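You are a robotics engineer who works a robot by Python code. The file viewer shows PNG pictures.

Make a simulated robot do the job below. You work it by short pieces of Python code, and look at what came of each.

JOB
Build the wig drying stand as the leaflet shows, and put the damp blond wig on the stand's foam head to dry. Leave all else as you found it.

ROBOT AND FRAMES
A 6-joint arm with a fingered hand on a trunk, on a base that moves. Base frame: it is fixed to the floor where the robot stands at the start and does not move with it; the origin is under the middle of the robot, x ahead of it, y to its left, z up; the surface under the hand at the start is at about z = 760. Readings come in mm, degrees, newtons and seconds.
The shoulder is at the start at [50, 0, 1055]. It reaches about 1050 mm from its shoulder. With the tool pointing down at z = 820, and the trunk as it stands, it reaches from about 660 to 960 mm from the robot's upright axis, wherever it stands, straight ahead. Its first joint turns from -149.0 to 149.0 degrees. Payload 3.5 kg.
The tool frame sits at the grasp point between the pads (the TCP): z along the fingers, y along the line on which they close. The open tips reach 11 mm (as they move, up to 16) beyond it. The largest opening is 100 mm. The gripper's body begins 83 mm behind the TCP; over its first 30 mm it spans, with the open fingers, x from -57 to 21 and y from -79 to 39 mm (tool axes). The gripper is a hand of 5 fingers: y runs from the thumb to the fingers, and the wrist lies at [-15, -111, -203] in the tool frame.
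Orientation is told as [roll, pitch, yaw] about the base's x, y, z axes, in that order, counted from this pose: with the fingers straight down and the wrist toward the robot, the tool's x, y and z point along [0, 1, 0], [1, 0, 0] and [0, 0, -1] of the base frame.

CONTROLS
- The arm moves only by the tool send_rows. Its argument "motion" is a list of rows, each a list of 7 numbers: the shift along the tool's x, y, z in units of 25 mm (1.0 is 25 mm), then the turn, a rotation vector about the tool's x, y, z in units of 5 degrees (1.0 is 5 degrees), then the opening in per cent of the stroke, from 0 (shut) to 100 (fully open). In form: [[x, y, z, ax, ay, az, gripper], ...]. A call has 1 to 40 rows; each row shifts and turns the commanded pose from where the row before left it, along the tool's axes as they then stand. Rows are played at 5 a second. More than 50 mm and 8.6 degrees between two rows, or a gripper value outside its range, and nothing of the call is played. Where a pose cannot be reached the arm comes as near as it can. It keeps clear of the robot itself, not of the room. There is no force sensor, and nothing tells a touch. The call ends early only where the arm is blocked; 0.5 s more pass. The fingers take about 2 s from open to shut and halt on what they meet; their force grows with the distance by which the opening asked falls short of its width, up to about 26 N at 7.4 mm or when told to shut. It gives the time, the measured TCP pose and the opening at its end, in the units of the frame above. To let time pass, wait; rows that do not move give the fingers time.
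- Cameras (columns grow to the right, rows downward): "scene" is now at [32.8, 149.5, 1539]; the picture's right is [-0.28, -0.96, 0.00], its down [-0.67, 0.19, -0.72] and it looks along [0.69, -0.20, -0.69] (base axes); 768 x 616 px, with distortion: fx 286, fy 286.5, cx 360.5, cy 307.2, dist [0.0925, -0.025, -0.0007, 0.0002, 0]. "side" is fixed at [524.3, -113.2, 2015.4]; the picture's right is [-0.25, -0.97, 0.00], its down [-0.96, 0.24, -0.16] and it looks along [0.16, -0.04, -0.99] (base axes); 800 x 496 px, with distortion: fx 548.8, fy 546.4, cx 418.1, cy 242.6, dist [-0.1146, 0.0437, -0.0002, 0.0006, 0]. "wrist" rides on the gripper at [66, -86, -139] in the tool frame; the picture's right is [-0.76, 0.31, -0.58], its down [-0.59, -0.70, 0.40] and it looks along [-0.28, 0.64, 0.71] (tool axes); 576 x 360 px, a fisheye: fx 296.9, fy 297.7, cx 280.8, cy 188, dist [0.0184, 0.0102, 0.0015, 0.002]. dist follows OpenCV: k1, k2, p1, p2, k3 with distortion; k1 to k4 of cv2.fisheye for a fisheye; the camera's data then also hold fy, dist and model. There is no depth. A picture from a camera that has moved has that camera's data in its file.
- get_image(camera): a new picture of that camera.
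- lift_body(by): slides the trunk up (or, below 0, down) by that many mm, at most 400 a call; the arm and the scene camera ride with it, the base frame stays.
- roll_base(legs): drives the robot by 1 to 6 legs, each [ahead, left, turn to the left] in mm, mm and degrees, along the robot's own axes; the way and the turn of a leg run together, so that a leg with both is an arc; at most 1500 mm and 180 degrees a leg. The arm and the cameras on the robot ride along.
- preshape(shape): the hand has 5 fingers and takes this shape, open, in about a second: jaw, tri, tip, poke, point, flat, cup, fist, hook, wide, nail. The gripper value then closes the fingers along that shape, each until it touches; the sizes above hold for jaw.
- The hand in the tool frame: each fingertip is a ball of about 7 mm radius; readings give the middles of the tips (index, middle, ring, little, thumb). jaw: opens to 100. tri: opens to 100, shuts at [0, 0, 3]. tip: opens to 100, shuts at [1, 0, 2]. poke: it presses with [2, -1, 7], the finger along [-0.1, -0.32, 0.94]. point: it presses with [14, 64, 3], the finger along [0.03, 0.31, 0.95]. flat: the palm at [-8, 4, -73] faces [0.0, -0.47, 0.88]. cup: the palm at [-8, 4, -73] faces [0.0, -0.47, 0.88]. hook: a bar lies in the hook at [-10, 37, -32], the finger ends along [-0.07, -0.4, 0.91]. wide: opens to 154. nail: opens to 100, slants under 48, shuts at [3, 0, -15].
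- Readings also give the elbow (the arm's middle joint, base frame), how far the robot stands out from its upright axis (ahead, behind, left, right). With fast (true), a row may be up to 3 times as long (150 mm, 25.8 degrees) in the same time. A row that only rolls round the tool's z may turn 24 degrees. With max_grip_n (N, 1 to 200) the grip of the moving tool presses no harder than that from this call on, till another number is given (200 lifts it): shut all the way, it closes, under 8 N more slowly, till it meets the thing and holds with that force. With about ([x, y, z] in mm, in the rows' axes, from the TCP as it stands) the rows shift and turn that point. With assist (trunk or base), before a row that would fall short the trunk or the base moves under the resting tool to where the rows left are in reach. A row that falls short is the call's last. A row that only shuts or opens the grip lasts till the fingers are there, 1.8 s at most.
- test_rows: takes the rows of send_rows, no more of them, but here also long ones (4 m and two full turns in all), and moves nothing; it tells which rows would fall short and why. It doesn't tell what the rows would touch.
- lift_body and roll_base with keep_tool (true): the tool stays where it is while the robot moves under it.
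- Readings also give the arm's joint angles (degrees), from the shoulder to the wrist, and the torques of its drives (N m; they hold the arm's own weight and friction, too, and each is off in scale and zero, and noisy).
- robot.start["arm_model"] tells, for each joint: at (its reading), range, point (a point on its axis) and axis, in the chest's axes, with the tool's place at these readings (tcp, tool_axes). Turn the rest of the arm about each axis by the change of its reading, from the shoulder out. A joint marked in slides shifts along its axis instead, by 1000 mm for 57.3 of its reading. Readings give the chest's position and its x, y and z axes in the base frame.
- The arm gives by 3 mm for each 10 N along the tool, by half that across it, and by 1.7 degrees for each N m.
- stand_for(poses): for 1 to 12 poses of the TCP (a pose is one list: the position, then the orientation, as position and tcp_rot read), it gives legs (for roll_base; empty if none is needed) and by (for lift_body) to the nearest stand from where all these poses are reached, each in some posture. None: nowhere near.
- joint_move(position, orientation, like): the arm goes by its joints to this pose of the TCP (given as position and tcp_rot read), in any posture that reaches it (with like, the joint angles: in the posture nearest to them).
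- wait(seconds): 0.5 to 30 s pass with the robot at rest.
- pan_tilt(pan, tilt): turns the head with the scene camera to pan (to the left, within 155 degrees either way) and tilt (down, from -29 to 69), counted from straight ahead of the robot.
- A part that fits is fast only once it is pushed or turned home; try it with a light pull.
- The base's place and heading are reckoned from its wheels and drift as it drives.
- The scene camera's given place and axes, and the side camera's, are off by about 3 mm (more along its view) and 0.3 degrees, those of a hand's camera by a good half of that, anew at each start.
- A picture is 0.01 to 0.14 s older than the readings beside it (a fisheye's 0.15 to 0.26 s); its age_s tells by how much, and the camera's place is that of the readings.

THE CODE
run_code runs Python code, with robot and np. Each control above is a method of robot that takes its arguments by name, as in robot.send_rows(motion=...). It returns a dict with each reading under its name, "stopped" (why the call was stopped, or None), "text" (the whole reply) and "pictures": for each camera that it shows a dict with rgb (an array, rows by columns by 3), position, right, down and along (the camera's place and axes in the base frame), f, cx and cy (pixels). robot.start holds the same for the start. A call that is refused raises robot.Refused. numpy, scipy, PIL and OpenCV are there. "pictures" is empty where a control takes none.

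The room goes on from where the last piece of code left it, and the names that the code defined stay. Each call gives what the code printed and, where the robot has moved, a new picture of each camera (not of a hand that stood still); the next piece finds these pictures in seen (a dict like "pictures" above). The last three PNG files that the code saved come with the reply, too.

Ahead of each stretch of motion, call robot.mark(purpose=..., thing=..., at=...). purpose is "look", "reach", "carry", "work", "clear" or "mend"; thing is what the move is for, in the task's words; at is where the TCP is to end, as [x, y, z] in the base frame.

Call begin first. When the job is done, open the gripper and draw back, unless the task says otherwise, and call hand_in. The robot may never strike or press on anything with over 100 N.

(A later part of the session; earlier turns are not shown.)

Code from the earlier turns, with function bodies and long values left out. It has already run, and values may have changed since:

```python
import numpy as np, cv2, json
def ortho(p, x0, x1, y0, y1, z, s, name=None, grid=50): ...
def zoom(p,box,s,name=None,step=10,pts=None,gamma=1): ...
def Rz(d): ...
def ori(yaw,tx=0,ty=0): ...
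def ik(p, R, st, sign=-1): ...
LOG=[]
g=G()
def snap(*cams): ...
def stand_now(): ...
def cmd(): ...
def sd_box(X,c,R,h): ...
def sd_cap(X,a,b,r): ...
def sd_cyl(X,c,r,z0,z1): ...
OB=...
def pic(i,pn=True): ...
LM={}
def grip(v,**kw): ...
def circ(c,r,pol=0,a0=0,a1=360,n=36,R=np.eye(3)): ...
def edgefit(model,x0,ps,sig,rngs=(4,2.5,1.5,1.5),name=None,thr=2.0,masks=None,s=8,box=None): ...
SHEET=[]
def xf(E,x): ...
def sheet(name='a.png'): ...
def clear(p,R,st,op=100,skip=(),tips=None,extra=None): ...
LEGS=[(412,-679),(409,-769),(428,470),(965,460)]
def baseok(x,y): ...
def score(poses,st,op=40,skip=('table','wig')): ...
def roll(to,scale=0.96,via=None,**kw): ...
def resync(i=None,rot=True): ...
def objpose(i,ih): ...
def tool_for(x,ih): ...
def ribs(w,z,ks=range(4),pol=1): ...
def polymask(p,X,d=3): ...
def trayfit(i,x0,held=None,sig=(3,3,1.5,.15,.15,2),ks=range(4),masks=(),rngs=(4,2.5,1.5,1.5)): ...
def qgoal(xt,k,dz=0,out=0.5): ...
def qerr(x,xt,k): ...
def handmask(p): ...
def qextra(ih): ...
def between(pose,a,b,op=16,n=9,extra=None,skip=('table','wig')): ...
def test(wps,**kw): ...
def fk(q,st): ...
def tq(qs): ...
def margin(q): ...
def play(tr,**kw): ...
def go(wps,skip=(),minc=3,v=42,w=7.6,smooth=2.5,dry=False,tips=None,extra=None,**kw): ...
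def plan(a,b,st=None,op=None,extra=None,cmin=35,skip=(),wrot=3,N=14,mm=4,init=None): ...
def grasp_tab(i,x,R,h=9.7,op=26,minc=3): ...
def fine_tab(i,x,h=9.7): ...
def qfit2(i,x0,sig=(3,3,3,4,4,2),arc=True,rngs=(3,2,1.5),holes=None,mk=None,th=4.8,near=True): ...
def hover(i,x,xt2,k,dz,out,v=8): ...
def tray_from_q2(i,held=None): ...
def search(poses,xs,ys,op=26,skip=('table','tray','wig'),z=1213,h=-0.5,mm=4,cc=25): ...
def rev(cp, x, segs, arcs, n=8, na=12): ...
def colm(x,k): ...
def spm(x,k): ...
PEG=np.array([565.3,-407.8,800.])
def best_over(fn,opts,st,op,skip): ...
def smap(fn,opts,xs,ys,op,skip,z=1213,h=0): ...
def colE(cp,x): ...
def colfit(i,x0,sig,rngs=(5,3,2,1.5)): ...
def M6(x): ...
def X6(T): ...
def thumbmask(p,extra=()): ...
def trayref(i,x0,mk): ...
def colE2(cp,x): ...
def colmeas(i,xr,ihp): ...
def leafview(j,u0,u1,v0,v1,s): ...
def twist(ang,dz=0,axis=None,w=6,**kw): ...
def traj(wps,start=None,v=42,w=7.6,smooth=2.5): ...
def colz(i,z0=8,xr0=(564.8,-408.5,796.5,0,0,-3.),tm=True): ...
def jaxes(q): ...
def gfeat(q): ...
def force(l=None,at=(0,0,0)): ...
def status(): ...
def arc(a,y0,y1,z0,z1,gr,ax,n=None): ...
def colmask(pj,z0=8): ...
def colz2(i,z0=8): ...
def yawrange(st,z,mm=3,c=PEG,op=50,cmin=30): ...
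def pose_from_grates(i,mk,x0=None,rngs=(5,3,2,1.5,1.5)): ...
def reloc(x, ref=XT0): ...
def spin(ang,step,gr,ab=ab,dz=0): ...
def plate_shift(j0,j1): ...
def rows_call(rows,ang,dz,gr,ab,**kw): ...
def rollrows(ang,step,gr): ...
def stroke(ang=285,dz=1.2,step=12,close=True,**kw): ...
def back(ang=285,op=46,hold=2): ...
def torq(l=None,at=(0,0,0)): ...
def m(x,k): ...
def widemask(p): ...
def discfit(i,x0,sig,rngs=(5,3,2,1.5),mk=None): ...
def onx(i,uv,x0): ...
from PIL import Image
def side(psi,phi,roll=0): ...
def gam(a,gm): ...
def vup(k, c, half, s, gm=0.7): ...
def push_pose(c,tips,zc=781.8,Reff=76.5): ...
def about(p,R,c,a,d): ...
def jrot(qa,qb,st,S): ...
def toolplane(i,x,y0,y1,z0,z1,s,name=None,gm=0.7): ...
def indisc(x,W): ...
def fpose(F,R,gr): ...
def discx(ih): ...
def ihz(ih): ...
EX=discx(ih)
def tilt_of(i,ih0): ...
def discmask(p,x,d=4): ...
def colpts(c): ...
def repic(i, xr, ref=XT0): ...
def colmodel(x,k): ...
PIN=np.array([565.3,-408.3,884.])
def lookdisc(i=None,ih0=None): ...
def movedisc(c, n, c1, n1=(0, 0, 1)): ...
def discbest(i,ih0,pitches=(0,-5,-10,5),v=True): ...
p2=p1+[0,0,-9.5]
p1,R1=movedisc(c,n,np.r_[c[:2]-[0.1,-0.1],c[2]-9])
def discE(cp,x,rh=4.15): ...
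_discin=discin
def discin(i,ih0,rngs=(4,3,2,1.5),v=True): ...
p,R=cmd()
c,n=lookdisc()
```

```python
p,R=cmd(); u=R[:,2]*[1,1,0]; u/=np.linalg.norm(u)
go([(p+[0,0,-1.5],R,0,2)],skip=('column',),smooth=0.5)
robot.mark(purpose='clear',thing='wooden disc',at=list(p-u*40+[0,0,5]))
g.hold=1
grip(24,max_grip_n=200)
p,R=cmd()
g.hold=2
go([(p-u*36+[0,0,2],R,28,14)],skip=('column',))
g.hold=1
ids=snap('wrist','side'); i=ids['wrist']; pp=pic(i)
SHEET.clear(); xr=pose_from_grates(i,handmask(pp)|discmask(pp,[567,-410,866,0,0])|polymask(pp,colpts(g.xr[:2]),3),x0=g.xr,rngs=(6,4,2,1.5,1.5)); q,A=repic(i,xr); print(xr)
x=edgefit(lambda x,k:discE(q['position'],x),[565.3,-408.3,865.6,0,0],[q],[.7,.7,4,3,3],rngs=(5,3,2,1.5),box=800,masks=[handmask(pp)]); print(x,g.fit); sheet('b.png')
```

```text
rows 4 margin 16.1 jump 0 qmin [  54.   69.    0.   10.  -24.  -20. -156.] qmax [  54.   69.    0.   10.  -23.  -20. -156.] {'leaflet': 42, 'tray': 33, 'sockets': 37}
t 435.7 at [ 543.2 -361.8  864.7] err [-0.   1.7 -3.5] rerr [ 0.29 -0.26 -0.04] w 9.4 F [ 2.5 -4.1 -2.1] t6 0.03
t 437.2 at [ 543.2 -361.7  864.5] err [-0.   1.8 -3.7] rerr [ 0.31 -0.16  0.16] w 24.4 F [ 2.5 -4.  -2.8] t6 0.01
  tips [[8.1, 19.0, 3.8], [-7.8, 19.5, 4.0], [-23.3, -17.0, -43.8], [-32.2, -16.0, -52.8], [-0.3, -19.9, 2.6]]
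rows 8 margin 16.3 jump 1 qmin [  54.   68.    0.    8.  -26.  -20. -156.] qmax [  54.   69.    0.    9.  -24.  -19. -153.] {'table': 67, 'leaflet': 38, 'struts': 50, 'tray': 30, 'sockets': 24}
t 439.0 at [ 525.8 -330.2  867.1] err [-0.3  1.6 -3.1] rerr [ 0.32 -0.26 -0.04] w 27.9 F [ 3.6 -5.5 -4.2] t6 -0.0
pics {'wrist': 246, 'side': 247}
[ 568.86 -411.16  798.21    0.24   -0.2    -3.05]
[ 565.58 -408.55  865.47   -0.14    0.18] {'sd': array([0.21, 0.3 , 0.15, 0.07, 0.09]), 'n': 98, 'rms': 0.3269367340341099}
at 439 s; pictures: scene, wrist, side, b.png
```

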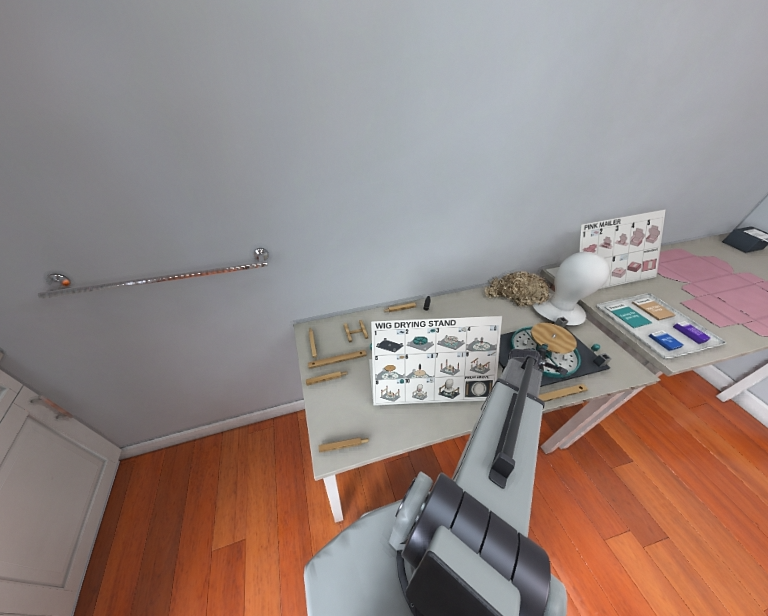

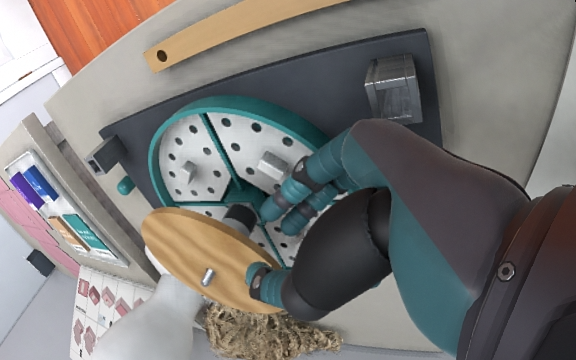

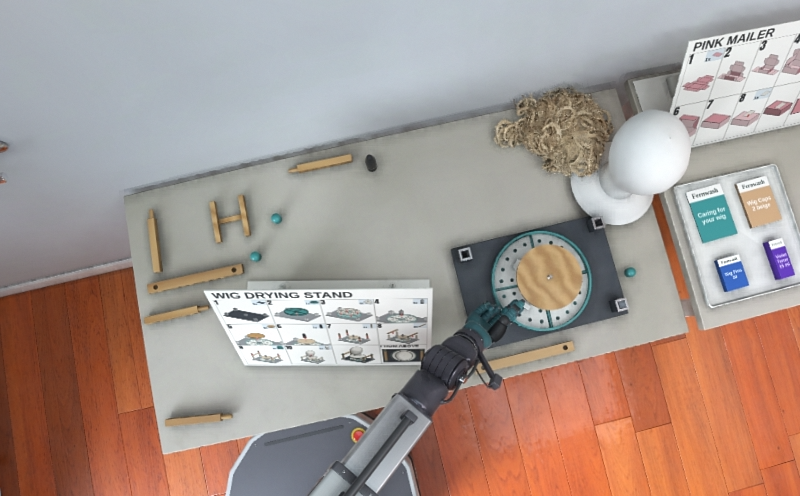

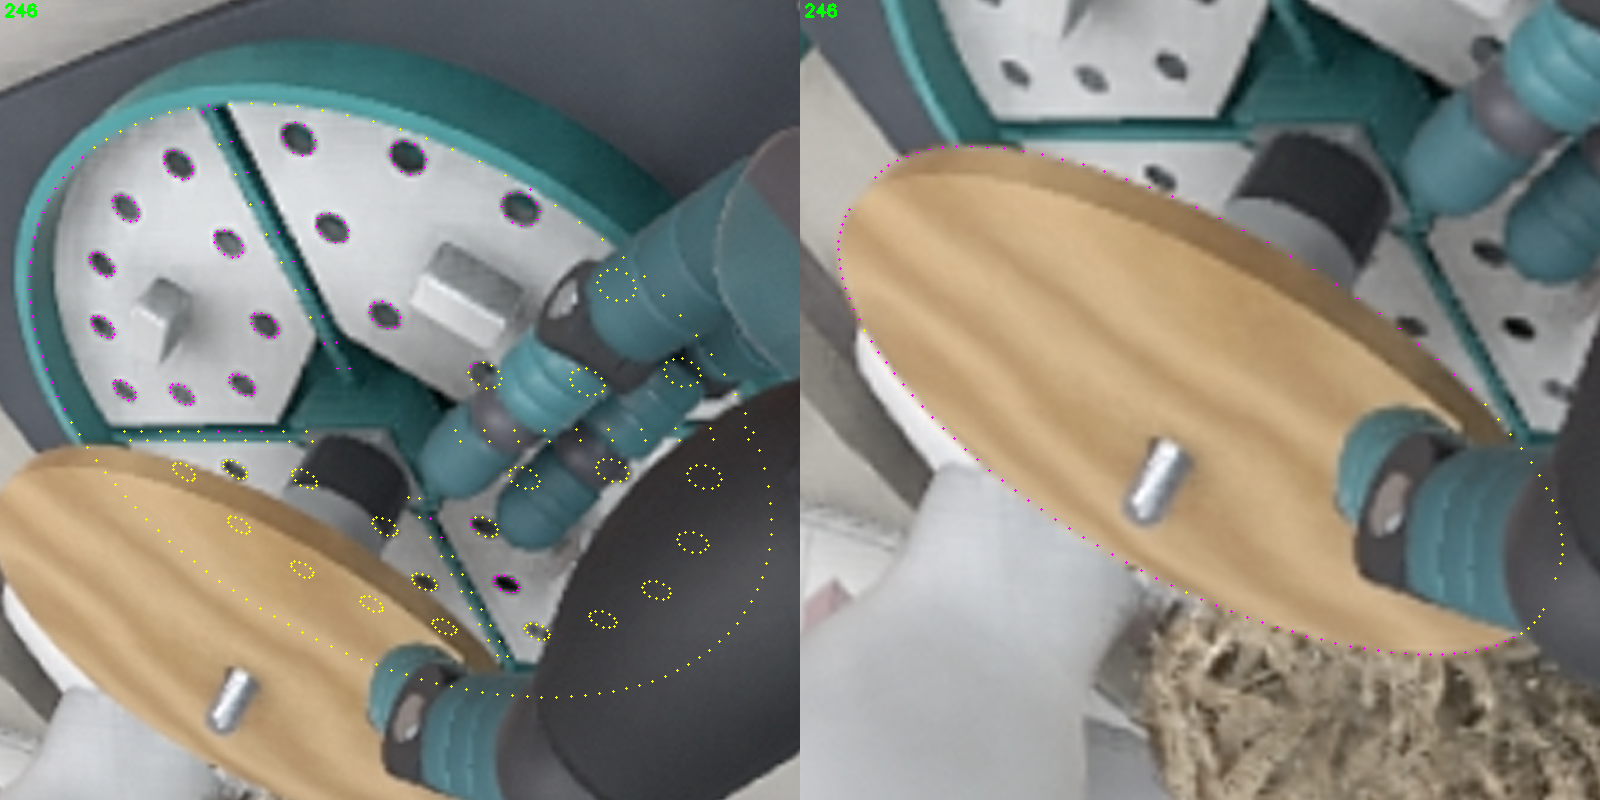

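```python
OB['column']=lambda X:np.minimum.reduce([sd_cyl(X,(565.3,-408.5),15,800,860),sd_cyl(X,(565.3,-408.5),70,859.5,865.5),sd_cyl(X,(565.3,-408.5),3.5,800,879)])
OB['post1']=lambda X:sd_cap(X,(965,-60,768.5),(965,90,768.5),10)
ortho(pic(227),880,1020,-140,120,776.5,4,'a.png',grid=20)
```

```text
at 439 s; pictures: a.png
```

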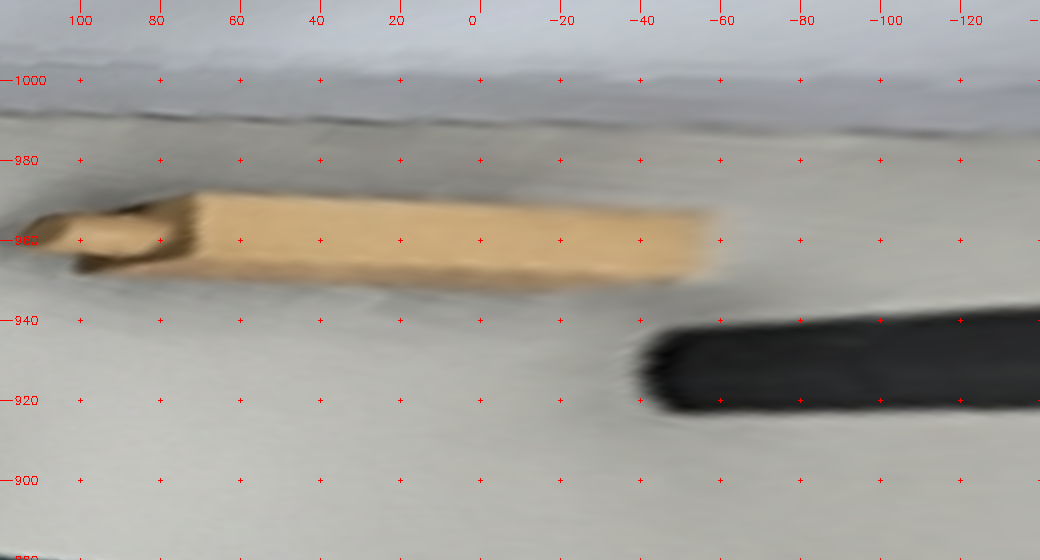

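```python
print(LEGS)
OB['wall']=lambda X:(1011+0.02*X[:,1])-X[:,0]
SPK=np.array([926,-101,803.])
smap(lambda y:[(SPK,ori(y))],range(20,100,10),[40,70,100,130,160],[-220,-260,-300,-340,-380,-420],40,('table','spike'))
print('post1: option = ty ; grasp 45 from blunt end / 75')
for yy in (-40,-12,18):
  smap(lambda ty:[(np.array([963.5,yy,773.]),ori(-2,-6,ty))],(-10,0,10,20,30),[100,130,160],[-300,-340,-380,-420,-460,-500],22,('table','spike','post1','wall'))
```

```text
[(412, -679), (409, -769), (428, 470), (965, 460)]
   40   7/ 6@  40  6/14@  40  4/24@  40  5/24@  30  4/24@  20     .     
   70   6/21@  60 11/24@  50 14/24@  40 15/24@  30 13/24@  20  9/24@  20
  100  16/22@  60 21/25@  50 19/25@  50 17/25@  50 14/25@  50 18/24@  20
  130  26/22@  60 30/25@  50 29/25@  50 26/25@  50 23/25@  50 20/25@  50
  160  34/23@  50 34/25@  50 34/25@  50 34/25@  50 33/25@  50 29/25@  50
             -220       -260       -300       -340       -380       -420
post1: option = ty ; grasp 45 from blunt end / 75
  100  19/ 4@  30 16/17@  30 12/29@  30  8/40@  30     .          .     
  130  28/ 6@  30 25/19@  30 21/31@  30 17/44@  30 11/55@  30     .     
  160  28/ 9@  30 28/21@  30 28/34@  30 25/47@  30     .          .     
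             -300       -340       -380       -420       -460       -500
  100  17/-2@  30 13/ 1@  30  9/12@  30  5/23@  30     .          .     
  130  26/-1@  30 22/ 2@  30 18/14@  30 13/26@  30  8/38@  30     .     
  160  28/ 0@  30 28/ 5@  30 26/17@  30 21/30@  30     .          .     
             -300       -340       -380       -420       -460       -500
  100  14/-2@  30 10/-1@  30  6/-1@  30     .          .          .     
  130  20/-1@  10 18/-1@  20 14/ 0@  30  9/ 8@  30     .          .     
  160  28/-1@  30 28/-1@  30 23/ 2@  30 17/12@  30     .          .     
             -300       -340       -380       -420       -460       -500
at 439 s; pictures: none, as the robot has not moved
```

```python
print(PEG)
for s in [(40,-340),(40,-300),(40,-260),(0,-300),(-40,-300),(-80,-300),(-100,-340),(25,0),(60,0),(60,60)]:
    print(s,yawrange([*s,-0.4,1213],908-PEG[2]))
OB['spk2']=lambda X:sd_cyl(X,(565.3,-408.5),11.5,860,939)
OB['rest']=lambda X:sd_box(X,(885,252,766),np.eye(3),(49,42,7))
POST={'P2':(np.array([868,440.]),-1.3),'P3':(np.array([700,430.]),-91),'P4':(np.array([455,425.]),-91)}   # body centre, heading of the pin
def postR(az): # post frame: z toward the pin; lying, x up
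    z=np.array([np.cos(np.radians(az)),np.sin(np.radians(az)),0]); x=np.array([0,0,1.]); return np.c_[x,np.cross(z,x),z]
def pickpose(c,az,sg,th,s=100):
    u=postR(az)[:,2]; R=ori(az-90 if sg>0 else az+90,0,-sg*th); return np.r_[c,770.5]+u*(s-65)-R[:,2]*3.3,R
def placepose(S,psi,sg,th,s=100,up=0):
    u=np.array([np.cos(np.radians(psi)),np.sin(np.radians(psi)),0]); z=u*np.cos(np.radians(th))-np.array([0,0,np.sin(np.radians(th))]); x=sg*(u*np.sin(np.radians(th))+[0,0,np.cos(np.radians(th))])
    R=np.c_[x,np.cross(z,x),z]; return np.r_[S[:2],775+s+up]-u*2-z*3.3,R
xs=[-100,-50,0,50,100,140]; ys=list(range(-600,601,50))
def feas(poses,skip,z=1213,cc=15):
    M=np.zeros((len(xs),len(ys)),bool)
    for a,X in enumerate(xs):
        for b,Y in enumerate(ys):
            if baseok(X,Y)>0:
                m,c=score(poses,[X,Y,-0.4,z],24,skip); M[a,b]=m>=4 and c>=cc
    return M
def showM(name,M):
    if M.any(): print('%-22s'%name,' | '.join('%d:%s'%(X,('%d..%d'%(min(np.array(ys)[r]),max(np.array(ys)[r])) if r.any() else '-')) for X,r in zip(xs,M)))
FP={};FS={}
for n,(c_,az) in POST.items():
    for sg in (1,-1): FP[n,sg]=feas([pickpose(c_,az,sg,15)],('table','rest','spike','post1')); showM(str((n,sg)),FP[n,sg])
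for n in ('BL','FL','BR','FR'):
    for sg in (1,-1):
        for ps in (-1,-91,89):
            FS[n,sg,ps]=feas([placepose(LM[n],ps,sg,15),placepose(LM[n],ps,sg,15,up=60)],('spike','post1'),cc=10); showM(str((n,sg,ps)),FS[n,sg,ps])
```

```text
[ 565.3 -407.8  800. ]
(40, -340) (np.int64(70), np.int64(135))
(40, -300) (np.int64(60), np.int64(130))
(40, -260) (np.int64(50), np.int64(125))
(0, -300) (np.int64(40), np.int64(130))
(-40, -300) (np.int64(20), np.int64(130))
(-80, -300) (np.int64(-145), np.int64(130))
(-100, -340) (np.int64(-140), np.int64(130))
(25, 0) (np.int64(-175), np.int64(95))
(60, 0) (np.int64(-180), np.int64(95))
(60, 60) (np.int64(-180), np.int64(90))
('P3', 1)              -100:- | -50:- | 0:- | 50:500..500 | 100:600..600 | 140:-
('P3', -1)             -100:-50..600 | -50:-150..600 | 0:-200..600 | 50:-250..600 | 100:-250..600 | 140:-300..150
('P4', 1)              -100:-100..600 | -50:-150..600 | 0:-200..600 | 50:-250..600 | 100:-250..600 | 140:-300..100
('P4', -1)             -100:-300..600 | -50:-350..600 | 0:-350..0 | 50:-350..-50 | 100:-400..-100 | 140:-400..-100
('BL', -1, 89)         -100:- | -50:- | 0:-600..-600 | 50:-600..-600 | 100:- | 140:-
('FL', 1, -1)          -100:-600..500 | -50:-600..550 | 0:-600..550 | 50:-600..550 | 100:300..350 | 140:-
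('FL', 1, 89)          -100:-600..150 | -50:-200..150 | 0:-150..200 | 50:-100..150 | 100:-50..-50 | 140:-
('FL', -1, -1)         -100:-50..50 | -50:0..150 | 0:50..250 | 50:100..350 | 100:100..300 | 140:100..150
('FL', -1, -91)        -100:-600..400 | -50:-600..600 | 0:-600..600 | 50:-600..550 | 100:-500..350 | 140:-
('BR', 1, -91)         -100:- | -50:- | 0:-200..-200 | 50:-200..-100 | 100:-200..-50 | 140:-250..-50
('BR', -1, -1)         -100:- | -50:-600..-550 | 0:-450..-450 | 50:-400..-350 | 100:-350..-250 | 140:-300..-150
('FR', 1, -1)          -100:-100..200 | -50:-100..200 | 0:-50..250 | 50:0..250 | 100:0..250 | 140:0..250
('FR', 1, 89)          -100:-600..-150 | -50:-500..-150 | 0:-450..-100 | 50:-400..-200 | 100:- | 140:-
('FR', -1, -1)         -100:-350..-250 | -50:-300..-150 | 0:-250..-50 | 50:-250..50 | 100:-200..-50 | 140:-200..-150
('FR', -1, -91)        -100:-600..250 | -50:-50..250 | 0:150..300 | 50:100..250 | 100:50..250 | 140:50..200
at 439 s; pictures: none, as the robot has not moved
```

```python
print(g.last['stands out'])
xs=[-150,-100,-50,0,50,100,150,190]; ys=list(range(-600,601,50))
g.shape='tip'
OB['rail2']=lambda X:sd_box(X,(769,360,766),Rz(-1.8),(12,115,6))
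FP={};FS={}
for n,(c_,az) in POST.items():
    for sg in (1,-1):
        for th in (0,15,30,45):
            FP[n,sg,th]=feas([pickpose(c_,az,sg,th,s=100)],('table','spike','post1'),cc=10); showM(str((n,sg,th)),FP[n,sg,th])
for n in ('BL','FL','BR','FR'):
    for sg in (1,-1):
        for ps in (-1,-91,89):
          for th in (0,15,30,45):
            FS[n,sg,ps,th]=feas([placepose(LM[n],ps,sg,th),placepose(LM[n],ps,sg,th,up=60)],('spike','post1'),cc=10); showM(str((n,sg,ps,th)),FS[n,sg,ps,th])
g.shape='tri'
```

```text
[494.0, 329.0, 310.0, 661.0]
('P2', 1, 0)           -150:- | -100:- | -50:- | 0:- | 50:- | 100:600..600 | 150:250..250 | 190:200..200
('P2', -1, 0)          -150:- | -100:- | -50:- | 0:- | 50:- | 100:- | 150:250..250 | 190:-
('P3', 1, 0)           -150:- | -100:- | -50:- | 0:- | 50:150..600 | 100:50..600 | 150:0..250 | 190:50..200
('P3', 1, 15)          -150:- | -100:- | -50:- | 0:- | 50:500..500 | 100:600..600 | 150:150..150 | 190:-
('P3', 1, 30)          -150:- | -100:- | -50:- | 0:- | 50:350..350 | 100:350..350 | 150:- | 190:-
('P3', -1, 0)          -150:100..600 | -100:0..600 | -50:-100..600 | 0:-150..600 | 50:-200..600 | 100:-200..600 | 150:-250..150 | 190:-250..100
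('P3', -1, 15)         -150:50..600 | -100:-50..600 | -50:-150..600 | 0:-200..600 | 50:-250..600 | 100:-250..600 | 150:-300..150 | 190:-300..50
('P4', 1, 0)           -150:50..600 | -100:0..600 | -50:-100..600 | 0:-150..600 | 50:-200..600 | 100:-200..600 | 150:-250..150 | 190:-250..100
('P4', 1, 15)          -150:0..600 | -100:-100..600 | -50:-150..600 | 0:-200..600 | 50:-250..600 | 100:-250..600 | 150:-300..100 | 190:-300..50
('P4', 1, 30)          -150:-50..350 | -100:-100..400 | -50:-200..450 | 0:-250..500 | 50:-300..550 | 100:-300..600 | 150:-350..0 | 190:-350..0
('P4', -1, 0)          -150:-200..600 | -100:-250..600 | -50:-300..100 | 0:-300..50 | 50:-300..0 | 100:-350..-50 | 150:-350..-50 | 190:-350..-50
('P4', -1, 15)         -150:-250..600 | -100:-300..600 | -50:-350..600 | 0:-350..0 | 50:-350..-50 | 100:-400..-100 | 150:-400..-100 | 190:-400..-100
('P4', -1, 30)         -150:-300..600 | -100:-350..600 | -50:-350..600 | 0:-400..600 | 50:-400..-100 | 100:-450..-100 | 150:-450..-150 | 190:-400..-150
('P4', -1, 45)         -150:-350..600 | -100:-350..600 | -50:-400..600 | 0:-400..600 | 50:-450..600 | 100:-450..600 | 150:-450..-150 | 190:-400..-150
('BL', -1, -1, 45)     -150:-600..100 | -100:-600..150 | -50:-600..200 | 0:-600..250 | 50:-600..250 | 100:-50..150 | 150:- | 190:-
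('BL', -1, 89, 15)     -150:- | -100:- | -50:- | 0:-600..-600 | 50:-600..-600 | 100:- | 150:- | 190:-
('FL', 1, -1, 0)       -150:-600..450 | -100:-600..500 | -50:-600..500 | 0:-600..500 | 50:-600..550 | 100:250..350 | 150:- | 190:-
('FL', 1, -1, 15)      -150:-600..500 | -100:-600..500 | -50:-600..550 | 0:-600..550 | 50:-600..550 | 100:300..350 | 150:- | 190:-
('FL', 1, -1, 30)      -150:150..500 | -100:200..500 | -50:250..550 | 0:300..550 | 50:300..600 | 100:300..600 | 150:- | 190:-
('FL', 1, -1, 45)      -150:-600..500 | -100:-450..500 | -50:250..550 | 0:300..550 | 50:300..600 | 100:350..600 | 150:- | 190:-
('FL', 1, 89, 0)       -150:-600..50 | -100:-600..100 | -50:-250..150 | 0:-200..100 | 50:-150..0 | 100:-100..-50 | 150:- | 190:-
('FL', 1, 89, 15)      -150:-600..100 | -100:-600..150 | -50:-200..150 | 0:-150..200 | 50:-100..150 | 100:-50..-50 | 150:- | 190:-
('FL', 1, 89, 30)      -150:-600..150 | -100:-200..200 | -50:-150..200 | 0:-100..250 | 50:-50..150 | 100:0..0 | 150:- | 190:-
('FL', 1, 89, 45)      -150:-600..200 | -100:-150..200 | -50:-100..250 | 0:-50..300 | 50:0..150 | 100:50..50 | 150:- | 190:-
('FL', -1, -1, 0)      -150:-150..250 | -100:-50..300 | -50:0..300 | 0:0..300 | 50:50..300 | 100:50..150 | 150:- | 190:-
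('FL', -1, -1, 15)     -150:-100..-50 | -100:-50..50 | -50:0..150 | 0:50..250 | 50:100..350 | 100:100..300 | 150:100..150 | 190:-
('FL', -1, -1, 45)     -150:-600..250 | -100:-50..200 | -50:0..0 | 0:- | 50:- | 100:- | 150:- | 190:-
('FL', -1, -91, 0)     -150:-600..400 | -100:-600..350 | -50:-600..250 | 0:-550..600 | 50:-450..600 | 100:-400..600 | 150:- | 190:-
('FL', -1, -91, 15)    -150:-600..450 | -100:-600..400 | -50:-600..600 | 0:-600..600 | 50:-600..550 | 100:-500..350 | 150:- | 190:-
('FL', -1, -91, 30)    -150:-600..500 | -100:-600..550 | -50:-600..550 | 0:-600..600 | 50:-600..600 | 100:-500..600 | 150:- | 190:-
('FL', -1, -91, 45)    -150:-600..500 | -100:-600..500 | -50:-600..550 | 0:-600..600 | 50:-600..600 | 100:350..600 | 150:- | 190:-
('BR', 1, -1, 30)      -150:-350..50 | -100:-250..100 | -50:-150..100 | 0:-50..150 | 50:-150..200 | 100:-100..200 | 150:-50..250 | 190:-50..200
('BR', 1, -1, 45)      -150:-600..0 | -100:-600..50 | -50:-600..100 | 0:-600..150 | 50:-200..200 | 100:-100..200 | 150:-50..250 | 190:-50..200
('BR', 1, -91, 0)      -150:- | -100:- | -50:- | 0:- | 50:-150..-150 | 100:-150..-50 | 150:-200..0 | 190:-200..0
('BR', 1, -91, 15)     -150:- | -100:- | -50:- | 0:-200..-200 | 50:-200..-100 | 100:-200..-50 | 150:-250..-50 | 190:-250..-50
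('BR', 1, -91, 30)     -150:- | -100:- | -50:- | 0:- | 50:- | 100:- | 150:- | 190:-300..-300
('BR', 1, -91, 45)     -150:- | -100:- | -50:- | 0:- | 50:- | 100:50..50 | 150:50..100 | 190:50..150
('BR', -1, -1, 0)      -150:-600..-200 | -100:-600..-150 | -50:-600..-100 | 0:-500..-100 | 50:-400..-50 | 100:-350..-50 | 150:-300..0 | 190:-300..0
('BR', -1, -1, 15)     -150:- | -100:- | -50:-600..-550 | 0:-450..-450 | 50:-400..-350 | 100:-350..-250 | 150:-300..-150 | 190:-250..-50
('BR', -1, -1, 30)     -150:-600..-550 | -100:- | -50:- | 0:- | 50:- | 100:- | 150:- | 190:-
('BR', -1, -1, 45)     -150:-600..-200 | -100:-600..-150 | -50:-600..-100 | 0:-550..-100 | 50:-400..-50 | 100:-350..-200 | 150:- | 190:-
('FR', 1, -1, 0)       -150:0..150 | -100:-50..200 | -50:-100..200 | 0:-100..200 | 50:-50..250 | 100:-50..250 | 150:-50..250 | 190:-50..200
('FR', 1, -1, 15)      -150:-50..150 | -100:-100..200 | -50:-100..200 | 0:-50..250 | 50:0..250 | 100:0..250 | 150:0..250 | 190:0..200
('FR', 1, -1, 30)      -150:-150..200 | -100:-100..200 | -50:-50..250 | 0:-50..250 | 50:0..250 | 100:0..300 | 150:50..250 | 190:50..200
('FR', 1, -1, 45)      -150:-200..200 | -100:-100..200 | -50:-50..250 | 0:-50..250 | 50:0..250 | 100:0..300 | 150:50..250 | 190:50..200
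('FR', 1, 89, 0)       -150:-600..-250 | -100:-600..-200 | -50:-550..-150 | 0:-500..-250 | 50:-450..-300 | 100:-400..-400 | 150:- | 190:-
('FR', 1, 89, 15)      -150:-600..-200 | -100:-600..-150 | -50:-500..-150 | 0:-450..-100 | 50:-400..-200 | 100:- | 150:- | 190:-
('FR', 1, 89, 30)      -150:-600..-150 | -100:-500..-150 | -50:-450..-100 | 0:-400..-50 | 50:-350..-200 | 100:- | 150:- | 190:-
('FR', 1, 89, 45)      -150:-550..-100 | -100:-450..-100 | -50:-400..-50 | 0:-350..-50 | 50:-300..-150 | 100:- | 150:- | 190:-
('FR', -1, -1, 0)      -150:-450..-50 | -100:-350..-50 | -50:-300..0 | 0:-300..0 | 50:-250..-50 | 100:-250..-200 | 150:- | 190:-
('FR', -1, -1, 15)     -150:-400..-350 | -100:-350..-250 | -50:-300..-150 | 0:-250..-50 | 50:-250..50 | 100:-200..-50 | 150:-200..-200 | 190:-
('FR', -1, -1, 30)     -150:- | -100:- | -50:- | 0:- | 50:- | 100:- | 150:- | 190:-200..-200
('FR', -1, -1, 45)     -150:-450..-50 | -100:-350..-150 | -50:- | 0:- | 50:- | 100:- | 150:- | 190:-
('FR', -1, -91, 0)     -150:-600..100 | -100:-600..0 | -50:-600..-50 | 0:300..300 | 50:200..300 | 100:150..350 | 150:50..250 | 190:50..200
('FR', -1, -91, 15)    -150:-600..150 | -100:-600..250 | -50:-50..250 | 0:150..300 | 50:100..250 | 100:50..250 | 150:100..200 | 190:100..200
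('FR', -1, -91, 30)    -150:-600..200 | -100:-150..250 | -50:-50..250 | 0:50..300 | 50:50..300 | 100:100..350 | 150:100..250 | 190:100..200
('FR', -1, -91, 45)    -150:-600..200 | -100:-150..200 | -50:-100..250 | 0:-50..250 | 50:0..300 | 100:50..300 | 150:50..250 | 190:50..200
at 439 s; pictures: none, as the robot has not moved
```

```python
st=stand_now(); SA=np.array([100,-345.])
for P_ in ([720,-150,1080],[700,-200,1060],[720,-200,1050],[740,-180,1060],[720,-240,1020]):
    for y in (0,20,40):
        print(P_,y,between((np.array(P_,float),ori(y)),st,[*SA,-0.4,1213],op=40))
print([ (round(l['time_s'],1),l['robot x, y, heading']) for k,l in enumerate(LOG[1:]) if l['robot x, y, heading']!=LOG[k]['robot x, y, heading']][-12:])
```

```text
[720, -150, 1080] 0 (np.float64(-2.2), 'leaflet', 97)
[720, -150, 1080] 20 (np.float64(1.4), 'leaflet', 101)
[720, -150, 1080] 40 (np.float64(-4.1), 'leaflet', 106)
[700, -200, 1060] 0 (np.float64(-10.4), 'leaflet', 84)
[700, -200, 1060] 20 (np.float64(-7.3), 'leaflet', 90)
[700, -200, 1060] 40 (np.float64(-3.5), 'leaflet', 98)
[720, -200, 1050] 0 (np.float64(-4.1), 'leaflet', 97)
[720, -200, 1050] 20 (np.float64(-1.0), 'leaflet', 103)
[720, -200, 1050] 40 (np.float64(-2.4), 'leaflet', 112)
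[740, -180, 1060] 0 (np.float64(3.5), 'leaflet', 113)
[740, -180, 1060] 20 (np.float64(6.3), 'leaflet', 117)
[740, -180, 1060] 40 (np.float64(-2.5), 'leaflet', 124)
[720, -240, 1020] 0 (np.float64(-5.5), 'leaflet', 107)
[720, -240, 1020] 20 (np.float64(-2.0), 'leaflet', 117)
[720, -240, 1020] 40 (np.float64(-5.7), 'leaflet', 131)
[(339.2, [23.0, 0.3, 0.2]), (340.7, [23.1, 0.3, 0.2]), (343.0, [23.2, 0.3, 0.2]), (344.3, [23.0, 0.4, 0.2]), (346.9, [23.1, 0.4, 0.2]), (350.1, [23.1, 0.3, 0.2]), (351.2, [23.0, 0.3, 0.2]), (351.9, [23.1, 0.3, 0.2]), (353.1, [23.1, 0.4, 0.2]), (366.1, [57.6, 324.3, 0.5]), (399.2, [57.6, 324.2, 0.5]), (401.3, [57.6, 324.3, 0.5])]
at 439 s; pictures: none, as the robot has not moved
```

```python
best=[]
for X in (745,755,765):
  for Y in (-170,-190,-210):
    for Z in (1020,1060):
      for y in (5,15,25): best.append((between((np.array([X,Y,Z],float),ori(y)),st,[*SA,-0.4,1213],op=40),X,Y,Z,y))
best.sort(key=lambda b:-b[0][0]); print(best[:8])
_,X,Y,Z,y=best[0]; Pw=np.array([X,Y,Z],float); Rw=ori(y)
resync(); p,R=cmd(); pa=p-u*6+[0,0,70]
qa=ik(pa,R,st)[0]; qb=ik(Pw,Rw,st)[0]; print(qa.round(0),qb.round(0))
Wp=[(pa,R,30)]+[(*fk(qa+(qb-qa)*s+np.array([0,9,0,0,0,0,0])*np.sin(np.pi*s),st),30+10*s) for s in np.linspace(0,1,13)[1:]]
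tr=go(Wp,dry=True)
for t in tr[::2]: print(t[0].round(0),{k:round(v) for k,v in clear(t[0],t[1],st,t[2]).items() if v<60})
```

```text
[((np.float64(13.6), 'leaflet', 136), 765, -170, 1060, 15), ((np.float64(12.9), 'leaflet', 121), 765, -170, 1020, 15), ((np.float64(12.4), 'leaflet', 134), 765, -170, 1060, 5), ((np.float64(12.4), 'leaflet', 123), 765, -190, 1020, 15), ((np.float64(12.1), 'leaflet', 140), 765, -190, 1060, 15), ((np.float64(11.6), 'leaflet', 118), 765, -170, 1020, 5), ((np.float64(11.6), 'leaflet', 138), 765, -190, 1060, 5), ((np.float64(11.1), 'leaflet', 144), 765, -210, 1060, 5)]
[  53.   74.    0.    6.  -19.  -24. -160.] [ 44.  94.   0.  16.  32. -75. -62.]
rows 24 margin 14.7 jump 5 qmin [  44.   69.    0.    6.  -24.  -75. -157.] qmax [ 54.  95.   0.  16.  32. -19. -62.] {'leaflet': 40, 'struts': 58, 'tray': 37, 'sockets': 28, 'column': 8, 'spk2': 52}
[ 525. -330.  875.] {'leaflet': 40, 'struts': 58, 'tray': 37, 'sockets': 28, 'column': 8}
[ 527. -328.  931.] {'leaflet': 54, 'column': 38}
[ 545. -338.  975.] {'spk2': 52}
[ 570. -345. 1010.] {}
[ 596. -343. 1041.] {}
[ 624. -333. 1064.] {}
[ 653. -314. 1077.] {}
[ 682. -289. 1081.] {}
[ 709. -257. 1077.] {}
[ 734. -222. 1070.] {}
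[ 756. -185. 1063.] {}
[ 765. -170. 1060.] {}
at 439 s; pictures: none, as the robot has not moved
```

```python
robot.mark(purpose='reach',thing='black spike',at=[926,-101,803])
pa=p-u*10+[0,0,70]; qa=ik(pa,R,st)[0]
Wp=[(p-u*6+[0,0,20],R,30,18),(pa,R,30)]+[(*fk(qa+(qb-qa)*s+np.array([0,6,0,0,0,0,0])*np.sin(np.pi*s),st),30+10*s) for s in np.linspace(0,1,13)[1:]]
go(Wp)
r=roll(SA,scale=1.0,keep_tool=True)
ids=snap('wrist','side','scene'); print(r['text'][:300])
```

```text
rows 24 margin 15.0 jump 6 qmin [  44.   68.    0.    6.  -25.  -75. -157.] qmax [ 54.  94.   0.  16.  32. -19. -62.] {'table': 69, 'leaflet': 38, 'struts': 56, 'tray': 32, 'sockets': 24, 'column': 11, 'spk2': 54}
t 444.0 at [ 765.  -168.9 1058.8] err [-0.   1.1 -1.2] rerr [-0.3   0.33  0.24] w 39.7 F [ 0.7 -0.4  0.2] t6 0.0
stand 8 [  98.1 -350.5   -0.5 1214. ] None
t 457.5 at [ 763.5 -172.9 1057.8] err [0. 0. 0.] rerr [0. 0. 0.] w 39.7 F [-0.1 -0.2  0. ] t6 0.02
pics {'wrist': 248, 'side': 249, 'scene': 250}
time_s: 457.5
position: [761.1, -155.8, 1057.8]
tcp_rot: [-0.2, 0.4, 16.5]
gripper_width: 39.7
shape: tri
fingertips: [[8.7, 26.2, 3.9], [-8.5, 26.6, 3.6], [-24.3, -17.0, -40.9], [-33.2, -15.8, -49.3], [-0.1, -27.3, 2.7]]
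joint angles: [-15.0, 95.2, 0.0, 3.0, 0.3, -58.6, -0.8]
joint torques: [-0.68,
at 458 s; pictures: scene, wrist, side
```

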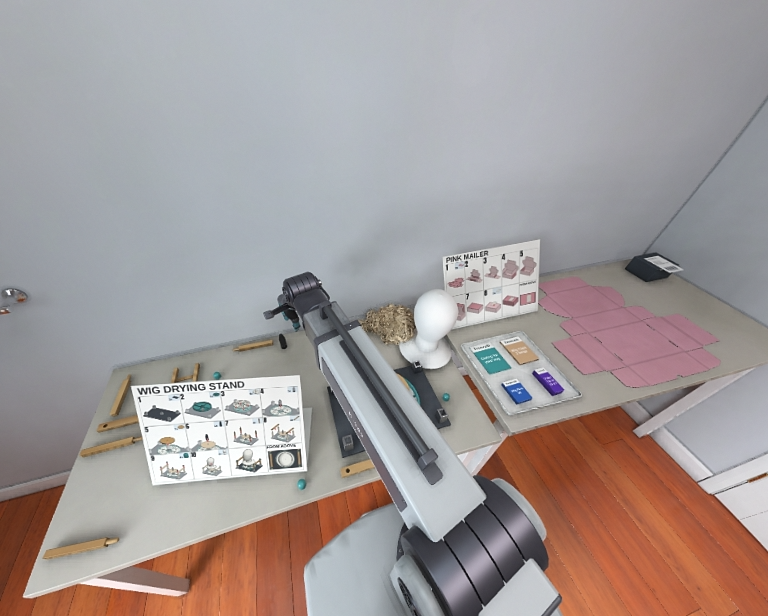

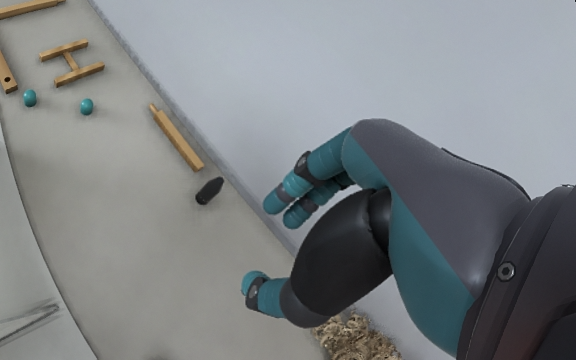

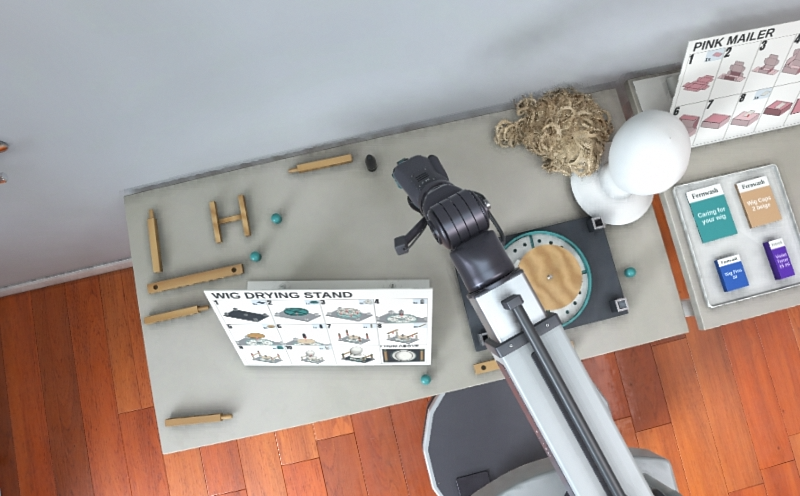

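```python
A=ortho(pic(248),740,1020,-140,320,772.8,2.2,None,grid=20); B=ortho(pic(235),740,1020,-140,320,772.8,2.2,None,grid=20)
Image.fromarray(np.vstack([A,B])).save('a.png')
```

```text
at 458 s; pictures: a.png
```

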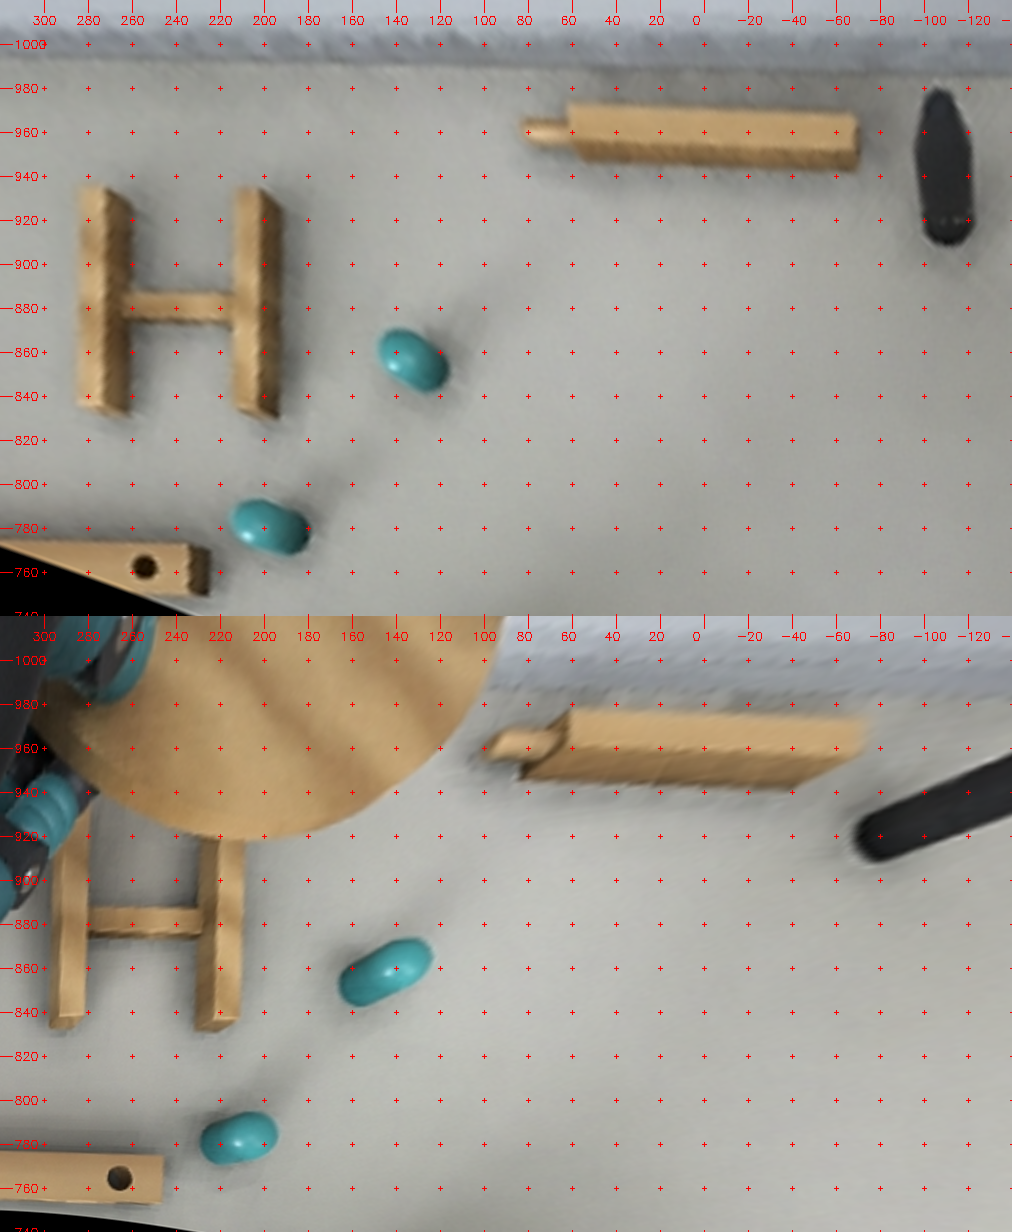

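```python
g.corr[g.stand]=g.corr[g.stand]+np.array([2,10.5,0]); st=stand_now(); print(np.round(st,1))
def spikeE(cp,x,full=True):
    return rev(cp,x,[(6,11.5,48,11.5,-1),(55,10.7,71,6.2,-1)],[(0,11.5,'near',-1,70),(73,5.7,'far',-1,70)],n=10,na=12)
pp=pic(248); SHEET.clear(); xs_=edgefit(lambda x,k:spikeE(pp['position'],x),[926,-101,760.5,0,0],[pp],[6,6,1,.1,.1],rngs=(5,3,2,1.5)); print(xs_,g.fit)
Rk=ori(40); SP=np.r_[xs_[:2],803]-Rk@np.array([0.3,1.0,0])
for y in (30,35,40,45): print(y,margin(ik(SP,ori(y),st)[0]).round(),{k:round(v) for k,v in clear(SP,ori(y),st,38).items() if v<60})
go([(SP+[-25,-12,110],Rk,40),(SP+[0,0,45],Rk,40,25)],skip=('spike',))
i=snap('wrist')['wrist']; pp=pic(i); xs_=edgefit(lambda x,k:spikeE(pp['position'],x),xs_,[pp],[6,6,2,.1,.1],rngs=(6,4,2,1.5),box=800); print(xs_,g.fit); sheet('b.png') if False else Image.fromarray(SHEET[-1]).save('b.png')
```

```text
[ 100.1 -340.    -0.5 1214. ]
[ 927.88 -100.16  763.24    0.06    0.08] {'sd': array([1.17, 0.16, 1.77, 0.11, 0.14]), 'n': 64, 'rms': 0.1759573561589069}
30 24.0 {'table': 31, 'wall': 32, 'leaflet': 31, 'spike': 5, 'post1': 24}
35 23.0 {'table': 31, 'wall': 30, 'leaflet': 37, 'spike': 5, 'post1': 24}
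40 21.0 {'table': 31, 'wall': 28, 'leaflet': 43, 'spike': 6, 'post1': 25}
45 19.0 {'table': 31, 'wall': 26, 'leaflet': 48, 'spike': 6, 'post1': 25}
rows 12 margin 19.5 jump 7 qmin [-15.  77.   0.   3.   1. -58. -39.] qmax [-13.  94.   0.  15.  23. -46.  -2.] {'wall': 28, 'leaflet': 57, 'post1': 63}
t 460.7 at [ 927.7 -103.4  847.3] err [ 0.4 -2.4 -0.7] rerr [-0.23 -0.19 -0.16] w 39.7 F [ 0.6  0.2 -0.1] t6 -0.03
pics {'wrist': 251}
[ 925.4  -102.44  764.69    0.18    0.12] {'sd': array([0.3 , 0.1 , 0.56, 0.11, 0.11]), 'n': 60, 'rms': 0.3725377427954413}
at 461 s; pictures: scene, wrist, side, b.png
```

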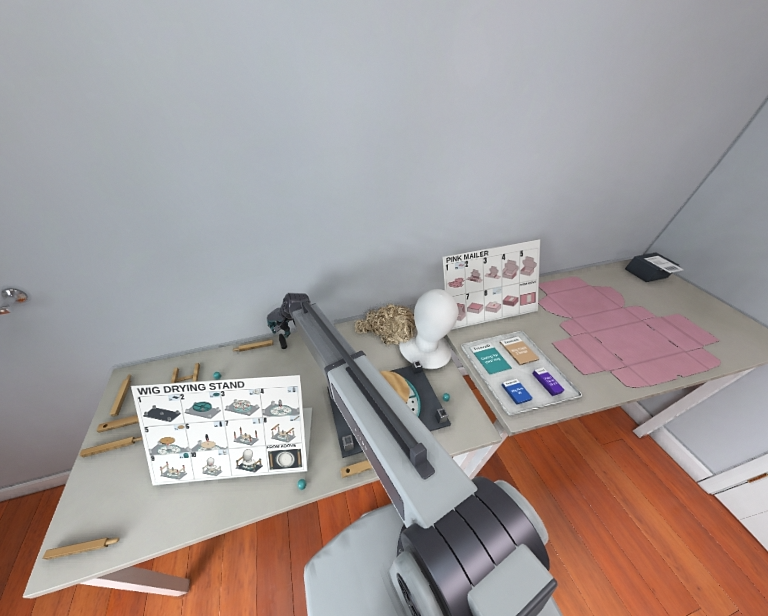

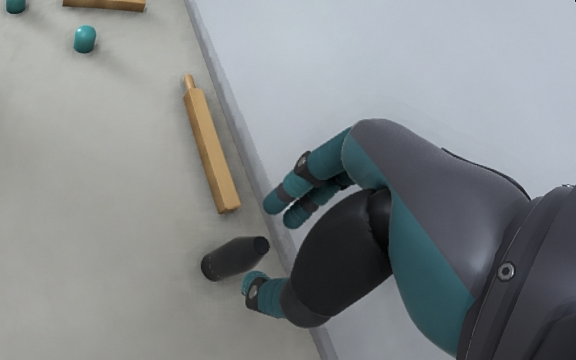

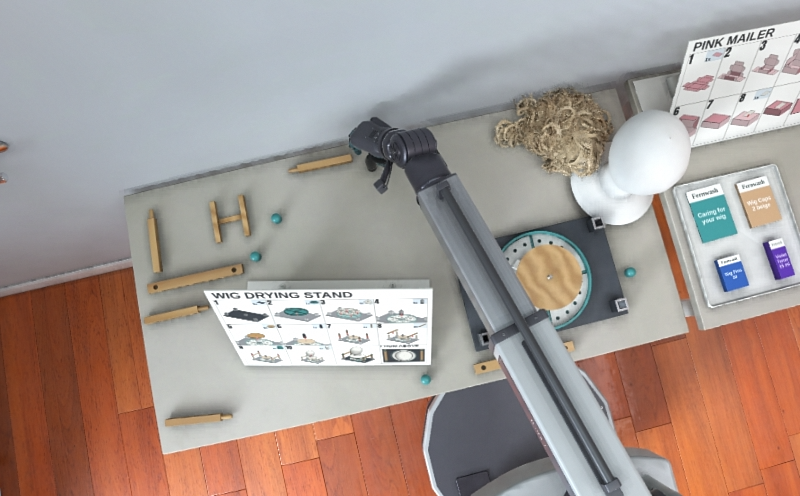

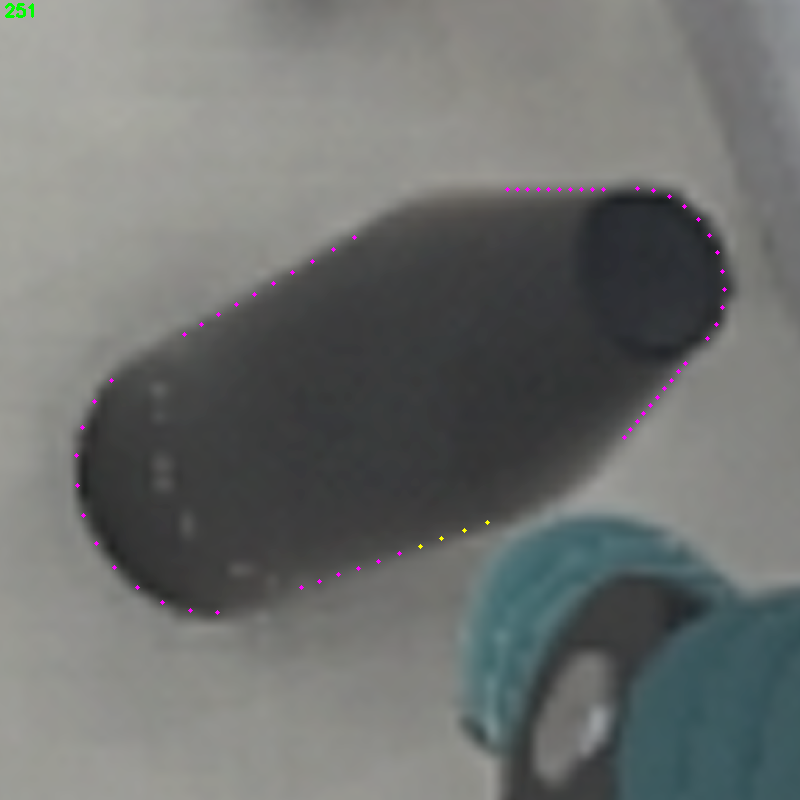

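```python
def spikeE(cp,x,d=None):
    r,h1,h2,rt=d if d is not None else SD
    k=(rt-r)/(h2-h1)
    return rev(cp,x,[(4,r,h1-3,r,-1),(h1+2,r+2*k,h2-1.5,rt-1.5*k,-1)],[(0,r,'near',-1,70),(h2,rt,'far',-1,70)],n=10,na=12)
for i in (251,248,227,226):
    pp=pic(i); SHEET.clear(); xx=edgefit(lambda x,k:spikeE(pp['position'],[x[0],x[1],760.5,0,0],x[2:]),[927,-101.5,11.8,50,74,5.8],[pp],[6,6,1,5,5,1],rngs=(4,2,1.5),box=800); print(i,xx,g.fit['sd'],g.fit['rms'])
    if i==251: Image.fromarray(SHEET[-1]).save('b.png'); X251=xx
Image.fromarray(np.hstack([vup(k,np.array([927,-101,797.]),(25,50),8,gm=0.45) for k in (251,227,226,235)])).save('a.png')
```

```text
251 [ 927.69 -102.45   11.93   50.91   75.73    5.18] [0.19 0.05 0.1  0.74 0.47 0.21] 0.2357435864150134
248 [ 929.36 -100.06   11.69   49.64   74.52    5.72] [0.32 0.09 0.14 1.47 0.87 0.38] 0.11718158149914663
227 [929.06 -99.89  11.73  51.46  73.89   5.06] [0.09 0.6  0.13 1.22 0.29 0.37] 0.2034200626349033
226 [ 928.02 -100.87   11.64   51.74   73.79    4.98] [0.09 0.6  0.12 1.19 0.24 0.35] 0.1286770626252028
at 461 s; pictures: b.png, a.png
```

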